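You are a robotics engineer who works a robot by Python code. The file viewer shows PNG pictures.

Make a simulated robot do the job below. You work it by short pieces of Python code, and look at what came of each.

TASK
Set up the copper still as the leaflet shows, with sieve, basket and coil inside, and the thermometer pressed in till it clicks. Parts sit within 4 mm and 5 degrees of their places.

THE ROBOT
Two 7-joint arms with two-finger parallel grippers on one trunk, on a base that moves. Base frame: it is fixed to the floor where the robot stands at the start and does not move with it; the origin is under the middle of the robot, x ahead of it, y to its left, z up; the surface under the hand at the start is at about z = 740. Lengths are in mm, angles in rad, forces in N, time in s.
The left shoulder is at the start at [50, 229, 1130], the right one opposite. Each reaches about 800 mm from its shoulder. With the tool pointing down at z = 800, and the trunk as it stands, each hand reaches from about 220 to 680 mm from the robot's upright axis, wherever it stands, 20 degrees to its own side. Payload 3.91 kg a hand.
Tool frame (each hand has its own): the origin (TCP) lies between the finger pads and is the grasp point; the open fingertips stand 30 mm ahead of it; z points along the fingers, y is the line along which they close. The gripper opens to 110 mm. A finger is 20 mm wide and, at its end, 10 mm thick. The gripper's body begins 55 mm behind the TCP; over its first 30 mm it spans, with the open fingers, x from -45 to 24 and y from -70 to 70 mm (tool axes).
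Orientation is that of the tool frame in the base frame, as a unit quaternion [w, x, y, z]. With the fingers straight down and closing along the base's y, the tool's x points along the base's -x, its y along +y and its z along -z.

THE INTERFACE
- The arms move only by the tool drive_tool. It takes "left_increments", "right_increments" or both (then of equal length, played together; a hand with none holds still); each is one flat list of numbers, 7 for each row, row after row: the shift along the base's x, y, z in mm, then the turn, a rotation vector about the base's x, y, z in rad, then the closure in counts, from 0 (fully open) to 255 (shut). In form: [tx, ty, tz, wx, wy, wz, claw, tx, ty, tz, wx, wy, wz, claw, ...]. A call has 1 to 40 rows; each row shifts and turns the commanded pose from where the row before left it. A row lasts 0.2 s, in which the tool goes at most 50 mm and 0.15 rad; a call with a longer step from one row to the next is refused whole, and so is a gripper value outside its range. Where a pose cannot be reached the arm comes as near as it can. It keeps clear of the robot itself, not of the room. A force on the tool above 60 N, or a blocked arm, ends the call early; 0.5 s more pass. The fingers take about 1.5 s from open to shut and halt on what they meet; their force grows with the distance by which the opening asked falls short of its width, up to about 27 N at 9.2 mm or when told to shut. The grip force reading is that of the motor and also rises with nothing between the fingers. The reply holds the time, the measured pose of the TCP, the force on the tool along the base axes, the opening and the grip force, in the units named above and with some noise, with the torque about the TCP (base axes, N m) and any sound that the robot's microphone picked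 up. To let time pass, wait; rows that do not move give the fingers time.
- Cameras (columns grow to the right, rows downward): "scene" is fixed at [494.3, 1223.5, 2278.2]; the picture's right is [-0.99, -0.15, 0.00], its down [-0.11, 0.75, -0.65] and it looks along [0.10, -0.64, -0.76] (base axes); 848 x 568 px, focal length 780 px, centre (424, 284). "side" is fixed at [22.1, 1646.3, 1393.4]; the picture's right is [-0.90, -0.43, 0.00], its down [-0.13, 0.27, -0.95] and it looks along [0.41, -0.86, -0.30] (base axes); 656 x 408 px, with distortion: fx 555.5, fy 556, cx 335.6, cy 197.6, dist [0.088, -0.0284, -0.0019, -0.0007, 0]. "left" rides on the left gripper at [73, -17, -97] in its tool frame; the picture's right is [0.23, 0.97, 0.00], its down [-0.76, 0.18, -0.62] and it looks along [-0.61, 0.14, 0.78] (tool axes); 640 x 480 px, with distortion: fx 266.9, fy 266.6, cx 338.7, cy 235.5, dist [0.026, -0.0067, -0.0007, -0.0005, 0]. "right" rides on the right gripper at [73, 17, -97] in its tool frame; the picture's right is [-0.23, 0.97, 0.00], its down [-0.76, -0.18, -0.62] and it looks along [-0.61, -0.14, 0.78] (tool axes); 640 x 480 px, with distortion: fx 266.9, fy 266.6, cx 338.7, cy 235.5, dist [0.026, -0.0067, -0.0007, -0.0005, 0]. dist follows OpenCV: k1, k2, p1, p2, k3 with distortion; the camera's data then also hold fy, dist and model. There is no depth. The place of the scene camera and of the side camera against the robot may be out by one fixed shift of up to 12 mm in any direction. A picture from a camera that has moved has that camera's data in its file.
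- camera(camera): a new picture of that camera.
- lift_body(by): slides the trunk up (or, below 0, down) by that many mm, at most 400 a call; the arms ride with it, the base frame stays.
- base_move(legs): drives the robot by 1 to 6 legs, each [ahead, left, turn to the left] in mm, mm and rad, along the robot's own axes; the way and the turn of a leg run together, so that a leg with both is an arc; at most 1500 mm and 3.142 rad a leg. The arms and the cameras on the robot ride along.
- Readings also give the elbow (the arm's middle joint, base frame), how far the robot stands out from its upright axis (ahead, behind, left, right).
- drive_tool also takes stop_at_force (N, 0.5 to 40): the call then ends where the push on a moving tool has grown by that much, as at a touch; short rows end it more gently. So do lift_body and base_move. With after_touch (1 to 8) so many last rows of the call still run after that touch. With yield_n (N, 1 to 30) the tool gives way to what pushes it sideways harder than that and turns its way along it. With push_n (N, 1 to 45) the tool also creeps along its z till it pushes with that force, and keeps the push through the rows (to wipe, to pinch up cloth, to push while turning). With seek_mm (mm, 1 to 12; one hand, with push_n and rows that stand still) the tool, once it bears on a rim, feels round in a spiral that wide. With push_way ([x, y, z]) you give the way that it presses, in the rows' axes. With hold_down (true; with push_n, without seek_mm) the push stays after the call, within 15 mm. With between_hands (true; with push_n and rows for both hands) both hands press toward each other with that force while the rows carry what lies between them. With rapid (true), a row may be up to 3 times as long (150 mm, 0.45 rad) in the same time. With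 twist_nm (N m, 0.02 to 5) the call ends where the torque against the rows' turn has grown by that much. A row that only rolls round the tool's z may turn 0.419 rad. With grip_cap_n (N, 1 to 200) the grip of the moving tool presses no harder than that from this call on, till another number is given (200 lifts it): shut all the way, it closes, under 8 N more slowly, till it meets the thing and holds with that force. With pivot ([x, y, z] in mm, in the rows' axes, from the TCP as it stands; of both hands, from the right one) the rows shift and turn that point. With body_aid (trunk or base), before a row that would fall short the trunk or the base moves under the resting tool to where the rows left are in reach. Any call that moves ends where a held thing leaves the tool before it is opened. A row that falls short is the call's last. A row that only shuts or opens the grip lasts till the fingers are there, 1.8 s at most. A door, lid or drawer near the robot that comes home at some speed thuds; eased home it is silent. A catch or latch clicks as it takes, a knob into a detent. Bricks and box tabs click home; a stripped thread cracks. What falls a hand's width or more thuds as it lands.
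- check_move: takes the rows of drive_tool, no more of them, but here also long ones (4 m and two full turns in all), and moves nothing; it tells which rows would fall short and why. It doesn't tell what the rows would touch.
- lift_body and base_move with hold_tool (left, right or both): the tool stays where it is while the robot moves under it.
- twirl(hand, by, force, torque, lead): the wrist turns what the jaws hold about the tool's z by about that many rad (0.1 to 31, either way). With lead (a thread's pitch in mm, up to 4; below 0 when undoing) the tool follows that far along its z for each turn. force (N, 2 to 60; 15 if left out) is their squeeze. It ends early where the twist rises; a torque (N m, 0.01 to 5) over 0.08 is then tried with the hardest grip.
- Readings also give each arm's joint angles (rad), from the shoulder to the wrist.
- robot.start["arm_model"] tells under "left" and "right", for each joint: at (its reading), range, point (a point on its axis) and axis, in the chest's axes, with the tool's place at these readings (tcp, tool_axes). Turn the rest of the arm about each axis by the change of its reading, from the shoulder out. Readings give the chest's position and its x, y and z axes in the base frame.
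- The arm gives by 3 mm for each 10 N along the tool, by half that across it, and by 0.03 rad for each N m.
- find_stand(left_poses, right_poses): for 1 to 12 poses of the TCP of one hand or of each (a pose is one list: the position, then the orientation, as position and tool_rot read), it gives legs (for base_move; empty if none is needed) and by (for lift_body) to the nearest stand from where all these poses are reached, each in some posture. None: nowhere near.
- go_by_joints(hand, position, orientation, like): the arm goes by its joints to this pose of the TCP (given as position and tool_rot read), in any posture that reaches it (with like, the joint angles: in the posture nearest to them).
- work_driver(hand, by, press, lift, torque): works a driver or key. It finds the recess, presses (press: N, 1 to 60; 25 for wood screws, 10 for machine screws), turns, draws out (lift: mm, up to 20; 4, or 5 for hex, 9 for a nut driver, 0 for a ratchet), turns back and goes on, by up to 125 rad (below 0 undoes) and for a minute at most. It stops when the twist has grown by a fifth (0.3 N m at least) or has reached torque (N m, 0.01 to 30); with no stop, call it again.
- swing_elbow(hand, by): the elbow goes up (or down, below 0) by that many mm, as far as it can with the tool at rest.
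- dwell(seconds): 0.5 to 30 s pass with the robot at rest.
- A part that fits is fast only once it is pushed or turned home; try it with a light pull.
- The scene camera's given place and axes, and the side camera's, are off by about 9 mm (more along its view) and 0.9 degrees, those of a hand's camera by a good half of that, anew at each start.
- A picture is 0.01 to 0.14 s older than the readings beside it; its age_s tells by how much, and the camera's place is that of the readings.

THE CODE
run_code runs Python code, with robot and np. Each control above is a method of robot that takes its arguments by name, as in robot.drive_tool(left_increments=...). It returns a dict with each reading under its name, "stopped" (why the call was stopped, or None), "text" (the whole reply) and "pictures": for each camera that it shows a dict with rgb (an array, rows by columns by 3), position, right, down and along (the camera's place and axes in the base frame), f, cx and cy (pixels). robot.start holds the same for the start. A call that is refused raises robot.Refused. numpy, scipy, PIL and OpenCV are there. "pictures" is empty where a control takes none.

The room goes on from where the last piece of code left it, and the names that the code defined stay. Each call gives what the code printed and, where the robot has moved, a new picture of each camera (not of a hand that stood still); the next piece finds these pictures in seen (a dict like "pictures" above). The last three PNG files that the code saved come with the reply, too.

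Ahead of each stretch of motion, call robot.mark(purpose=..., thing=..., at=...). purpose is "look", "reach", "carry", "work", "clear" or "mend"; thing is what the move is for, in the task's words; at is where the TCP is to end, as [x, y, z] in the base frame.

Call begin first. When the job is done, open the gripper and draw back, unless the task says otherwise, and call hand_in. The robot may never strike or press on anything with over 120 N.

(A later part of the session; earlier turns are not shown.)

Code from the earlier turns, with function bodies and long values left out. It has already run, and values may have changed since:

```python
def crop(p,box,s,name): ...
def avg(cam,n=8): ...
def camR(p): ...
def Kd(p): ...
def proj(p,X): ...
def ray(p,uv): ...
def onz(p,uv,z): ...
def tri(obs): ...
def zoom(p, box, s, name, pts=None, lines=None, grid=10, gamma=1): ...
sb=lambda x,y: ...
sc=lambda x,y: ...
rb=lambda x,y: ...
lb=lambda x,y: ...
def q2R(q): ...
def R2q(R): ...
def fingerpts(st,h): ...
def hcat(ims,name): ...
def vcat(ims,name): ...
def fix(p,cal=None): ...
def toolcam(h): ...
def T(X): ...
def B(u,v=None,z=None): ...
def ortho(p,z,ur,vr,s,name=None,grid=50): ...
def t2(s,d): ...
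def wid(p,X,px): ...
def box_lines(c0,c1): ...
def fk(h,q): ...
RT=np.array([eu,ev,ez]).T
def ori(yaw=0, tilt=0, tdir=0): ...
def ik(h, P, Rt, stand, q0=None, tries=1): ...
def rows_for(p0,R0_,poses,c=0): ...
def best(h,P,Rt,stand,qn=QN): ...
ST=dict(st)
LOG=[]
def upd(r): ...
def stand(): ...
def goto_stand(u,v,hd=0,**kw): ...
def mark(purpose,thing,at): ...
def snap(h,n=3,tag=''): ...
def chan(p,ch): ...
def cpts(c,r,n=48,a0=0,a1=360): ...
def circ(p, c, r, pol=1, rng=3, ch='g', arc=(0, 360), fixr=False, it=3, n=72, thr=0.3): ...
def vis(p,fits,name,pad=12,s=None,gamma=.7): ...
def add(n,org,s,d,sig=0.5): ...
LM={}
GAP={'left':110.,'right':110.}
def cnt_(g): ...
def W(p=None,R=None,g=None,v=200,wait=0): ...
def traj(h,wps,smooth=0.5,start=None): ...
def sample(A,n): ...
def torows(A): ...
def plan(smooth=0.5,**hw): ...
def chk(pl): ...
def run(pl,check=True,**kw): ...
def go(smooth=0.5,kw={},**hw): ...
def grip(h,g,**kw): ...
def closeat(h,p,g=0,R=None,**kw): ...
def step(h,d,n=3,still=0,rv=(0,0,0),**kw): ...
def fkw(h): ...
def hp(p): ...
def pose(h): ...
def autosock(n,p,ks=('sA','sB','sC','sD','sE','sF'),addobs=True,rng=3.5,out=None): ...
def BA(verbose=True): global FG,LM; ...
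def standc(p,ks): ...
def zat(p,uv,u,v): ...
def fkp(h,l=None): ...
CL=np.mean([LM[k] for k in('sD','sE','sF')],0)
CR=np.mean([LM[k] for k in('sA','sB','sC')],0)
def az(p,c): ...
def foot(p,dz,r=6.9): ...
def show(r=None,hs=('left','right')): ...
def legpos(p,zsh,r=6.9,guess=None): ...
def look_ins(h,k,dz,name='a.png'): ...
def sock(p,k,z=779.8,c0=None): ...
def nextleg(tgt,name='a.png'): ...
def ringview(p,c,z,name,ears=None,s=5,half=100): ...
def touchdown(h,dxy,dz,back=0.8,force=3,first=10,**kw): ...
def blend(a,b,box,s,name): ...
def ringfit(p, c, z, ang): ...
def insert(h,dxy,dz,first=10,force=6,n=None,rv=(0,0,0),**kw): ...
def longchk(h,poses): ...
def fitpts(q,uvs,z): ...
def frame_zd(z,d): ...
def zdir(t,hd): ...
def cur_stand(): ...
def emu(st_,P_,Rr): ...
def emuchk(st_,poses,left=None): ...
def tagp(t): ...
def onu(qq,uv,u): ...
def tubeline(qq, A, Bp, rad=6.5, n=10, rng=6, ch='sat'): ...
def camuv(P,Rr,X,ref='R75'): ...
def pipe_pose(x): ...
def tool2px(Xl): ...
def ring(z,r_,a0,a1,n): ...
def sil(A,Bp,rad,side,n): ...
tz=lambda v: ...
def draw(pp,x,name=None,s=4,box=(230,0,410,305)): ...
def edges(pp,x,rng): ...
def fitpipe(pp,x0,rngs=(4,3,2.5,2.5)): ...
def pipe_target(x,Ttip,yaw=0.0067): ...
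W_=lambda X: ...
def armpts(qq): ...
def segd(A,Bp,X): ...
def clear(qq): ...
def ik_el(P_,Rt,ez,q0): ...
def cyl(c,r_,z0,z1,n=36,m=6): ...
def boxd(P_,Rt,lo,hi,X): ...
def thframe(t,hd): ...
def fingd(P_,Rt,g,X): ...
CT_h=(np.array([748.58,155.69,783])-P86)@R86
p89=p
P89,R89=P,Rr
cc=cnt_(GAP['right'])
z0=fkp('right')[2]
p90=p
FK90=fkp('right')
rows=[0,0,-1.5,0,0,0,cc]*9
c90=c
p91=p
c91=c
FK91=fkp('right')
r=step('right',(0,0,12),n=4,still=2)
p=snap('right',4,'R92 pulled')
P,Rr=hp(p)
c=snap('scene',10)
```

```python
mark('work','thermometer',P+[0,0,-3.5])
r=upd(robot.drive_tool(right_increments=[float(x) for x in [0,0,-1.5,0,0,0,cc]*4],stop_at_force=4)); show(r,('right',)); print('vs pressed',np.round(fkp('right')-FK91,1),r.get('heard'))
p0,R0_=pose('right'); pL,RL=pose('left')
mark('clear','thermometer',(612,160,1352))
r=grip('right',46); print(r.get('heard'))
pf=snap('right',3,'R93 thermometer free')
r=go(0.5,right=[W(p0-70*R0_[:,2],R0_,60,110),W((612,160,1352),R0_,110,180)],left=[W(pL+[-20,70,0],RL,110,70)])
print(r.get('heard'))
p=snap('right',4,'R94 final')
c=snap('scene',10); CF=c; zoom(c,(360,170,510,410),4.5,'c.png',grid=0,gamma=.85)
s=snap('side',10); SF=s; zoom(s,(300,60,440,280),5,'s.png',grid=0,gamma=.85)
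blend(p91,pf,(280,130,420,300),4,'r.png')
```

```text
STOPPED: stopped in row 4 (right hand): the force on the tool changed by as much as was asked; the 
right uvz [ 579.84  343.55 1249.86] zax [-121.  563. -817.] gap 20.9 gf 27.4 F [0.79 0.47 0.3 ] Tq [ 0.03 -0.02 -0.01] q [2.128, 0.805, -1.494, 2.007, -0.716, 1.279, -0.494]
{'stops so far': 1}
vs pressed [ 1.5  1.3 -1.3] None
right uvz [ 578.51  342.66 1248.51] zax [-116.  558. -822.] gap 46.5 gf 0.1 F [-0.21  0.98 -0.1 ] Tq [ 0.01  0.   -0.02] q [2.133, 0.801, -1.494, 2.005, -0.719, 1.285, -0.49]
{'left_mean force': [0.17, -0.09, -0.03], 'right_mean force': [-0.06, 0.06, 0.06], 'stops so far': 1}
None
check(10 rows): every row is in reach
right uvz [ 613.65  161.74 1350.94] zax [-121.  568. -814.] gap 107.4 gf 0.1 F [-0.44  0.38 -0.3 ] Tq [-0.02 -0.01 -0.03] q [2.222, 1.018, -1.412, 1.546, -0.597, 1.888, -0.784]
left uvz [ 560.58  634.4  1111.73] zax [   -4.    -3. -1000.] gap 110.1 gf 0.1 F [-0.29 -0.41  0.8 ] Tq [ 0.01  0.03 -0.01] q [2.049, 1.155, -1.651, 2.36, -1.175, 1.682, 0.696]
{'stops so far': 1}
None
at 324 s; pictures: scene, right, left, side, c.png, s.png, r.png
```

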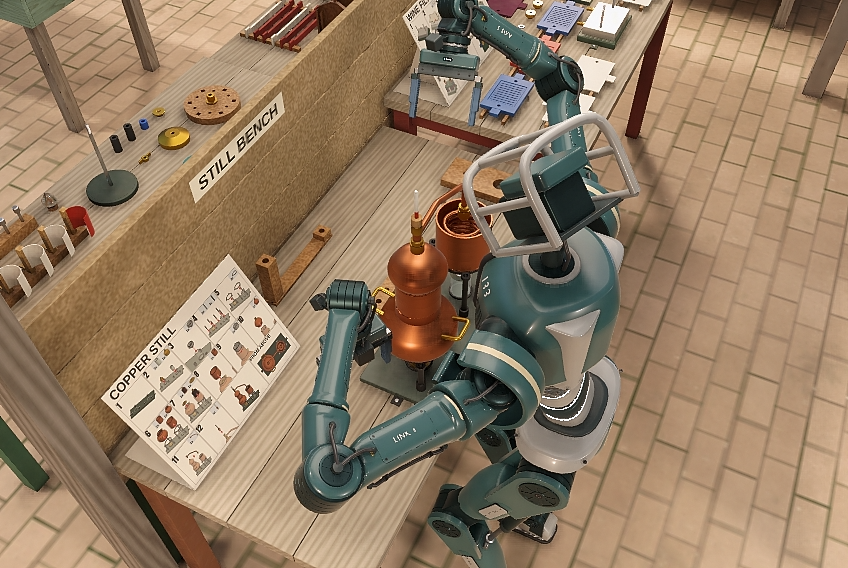

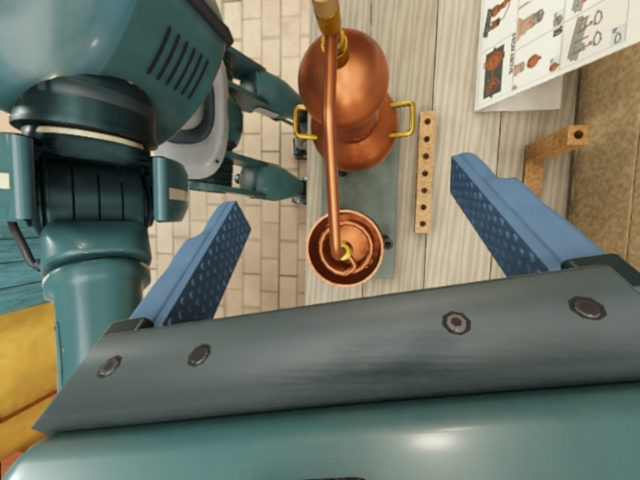

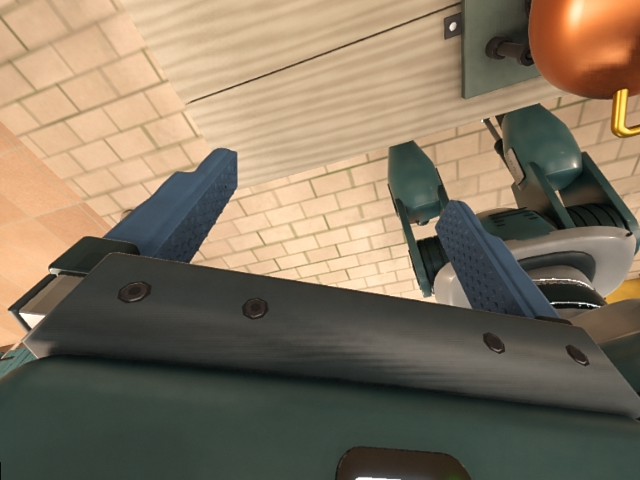

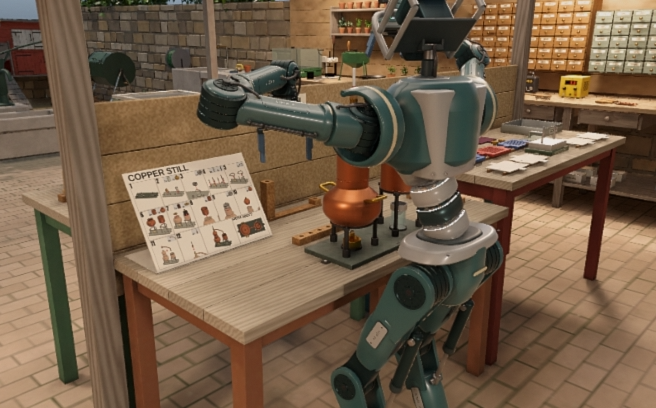

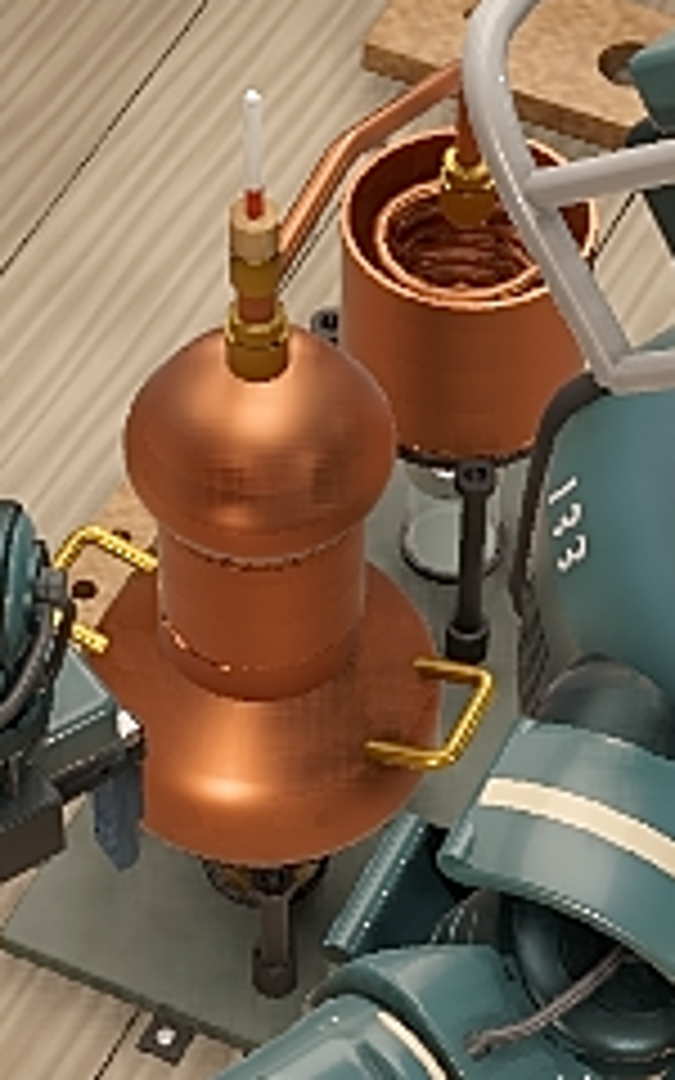

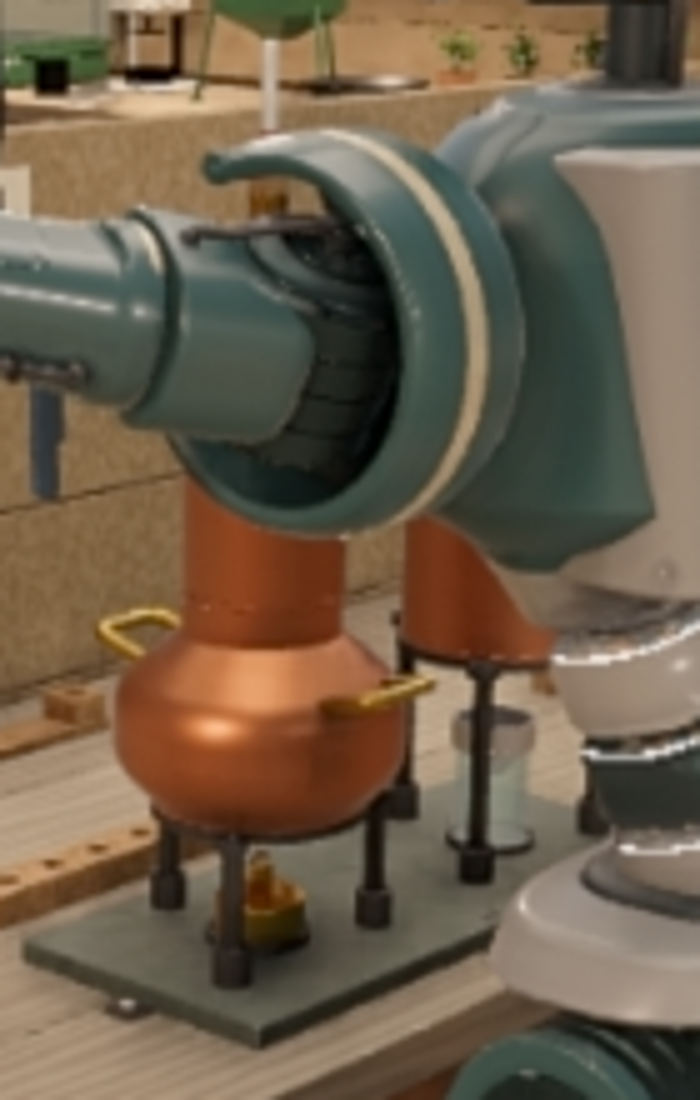

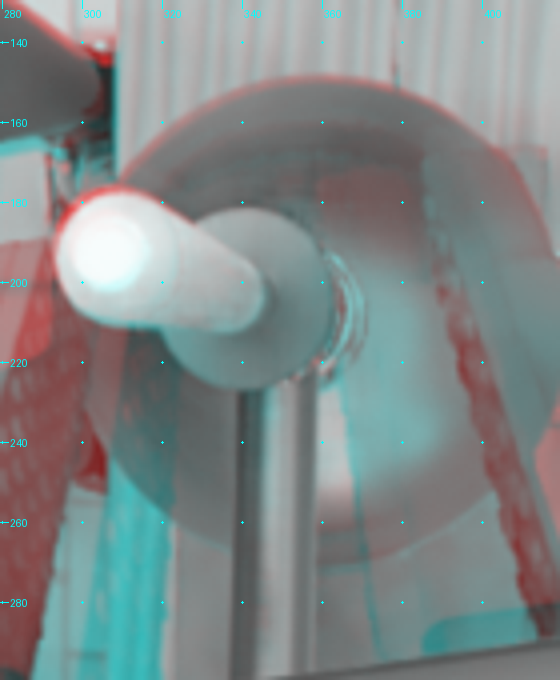

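```python
q=fix(p); P=hp(p)[0]
a=circ(q,(577.5,114.3,1019.5),65.5,pol=0,rng=3,ch='g'); print('bucket rim',np.round(a['c'],1),round(a['r'],1),round(a['frac'],2))
zoom(p,(280,0,440,300),3.6,'r.png',grid=0,lines=[[proj(q,B(c_[0]+r_*np.cos(t),c_[1]+r_*np.sin(t),z_))[0] for t in np.linspace(0,6.3,60)] for c_,r_,z_ in ((CR,65.5,1019.5),(CR,14.6,1046),(CL,14.3,1164.5),(CL,11.5,1216.6))])
qc=fix(CF); qs=fix(SF)
X,res=tri([(qc,(360+253/4.5-.5,170+95/4.5-.5)),(qs,(300+271/5-.5,60+38/5-.5))]); print('thermometer top',np.round(T(X),1),res)
zoom(CF,(400,180,480,260),12,'c.png',grid=0,gamma=.75)
p68=tagp('pot gripped'); 
zoom(pf,(480,60,600,200),7,'l.png',grid=0)
print(ST['right_finger_gap'],ST['left_finger_gap'],[ (x['time_s'],x['heard']) for x in LOG if x.get('heard')])
```

```text
bucket rim [ 580.1  117.4 1019.5] 63.6 0.44
thermometer top [ 576.   357.3 1301.3] [ 0.1 -0.  -0.1  0. ]
107.4 110.1 [(12.9, 'thud'), (318.0, 'snap')]
at 324 s; pictures: r.png, c.png, l.png
```

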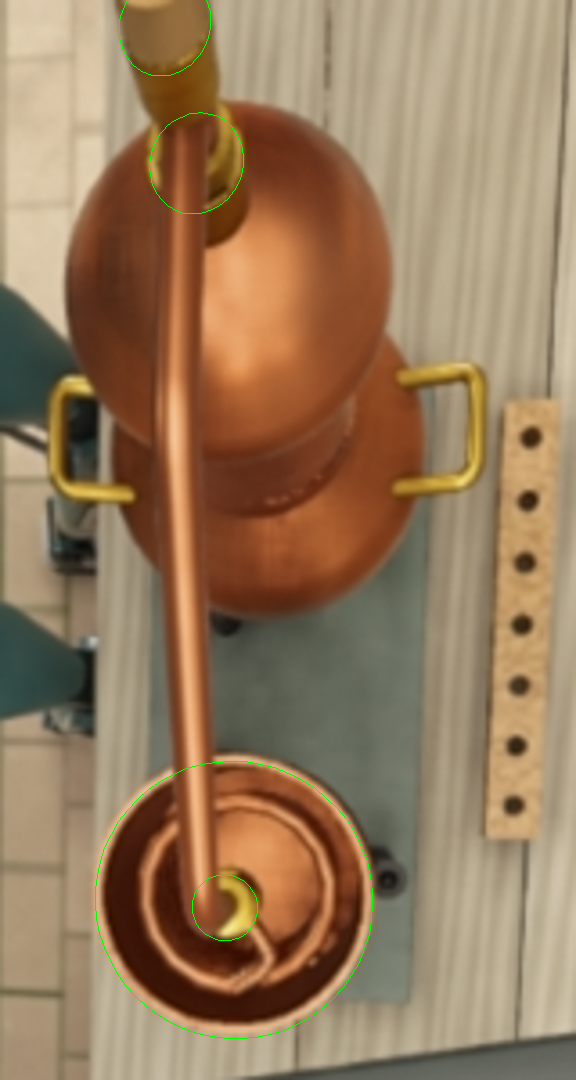

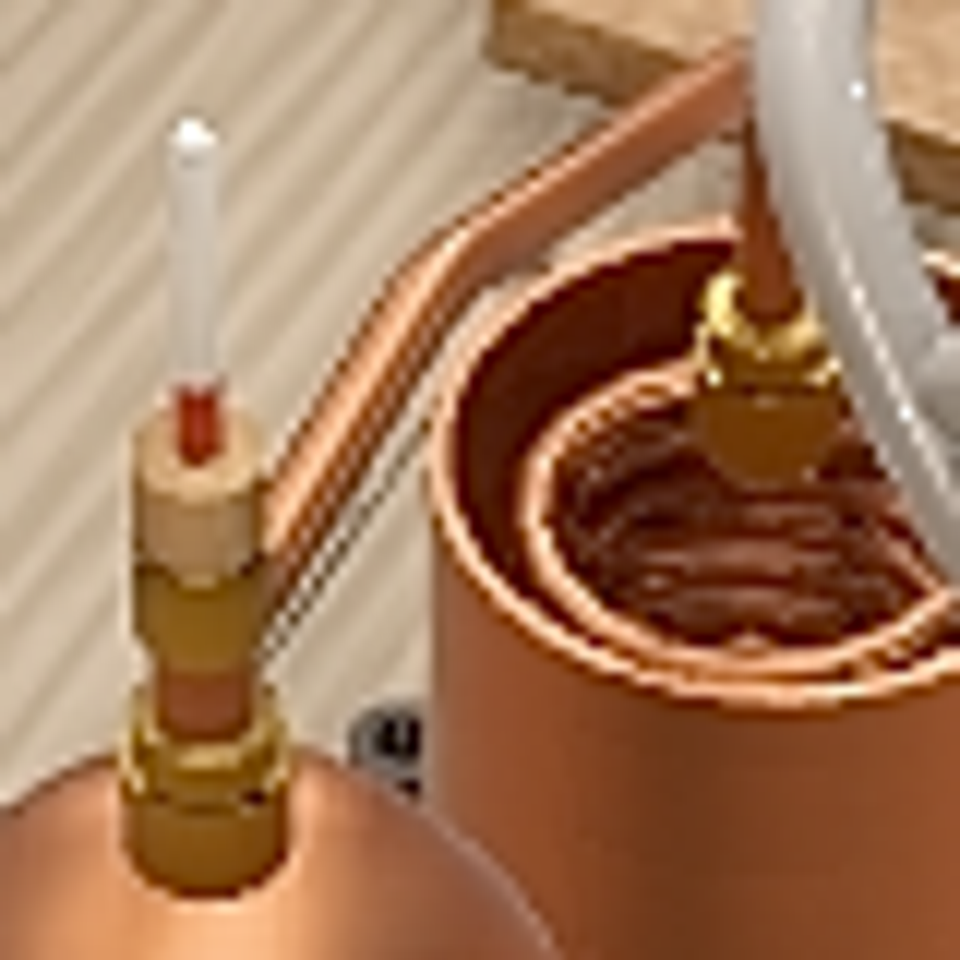

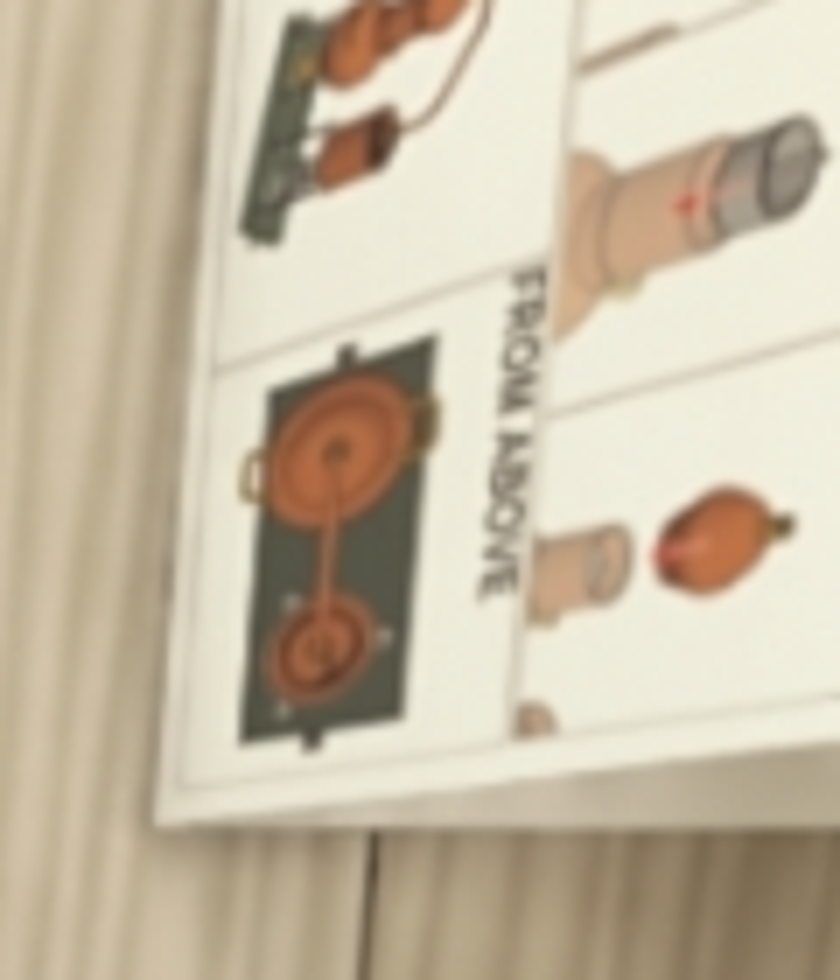

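```python
a=circ(q,(578,116,1019.5),65.5,pol=1,rng=3,ch='sat',arc=(100,440),fixr=False); b=circ(q,(578,116,1019.5),62,pol=1,rng=2.5,ch='g',arc=(110,400))
print('inner rim',np.round(b['c'],1),round(b['r'],1),round(b['frac'],2))
pin=T(onz(q,[280+388/3.6-.5,878/3.6-.5],912)); print('pin A',np.round(pin,1),'known',np.round(LM['sA'][:2],1))
print('bucket off ring centre',np.round(b['c'][:2]-(pin[:2]-LM['sA'][:2])-np.array(CR[:2]),1))
```

```text
inner rim [ 577.8  117.3 1019.5] 61.6 0.96
pin A [655.4 118.8 912. ] known [654.9 114.4]
bucket off ring centre [-0.8 -1.8]
at 324 s; pictures: none, as the robot has not moved
```

Request:
hand_in()

```text
Handed in.
```

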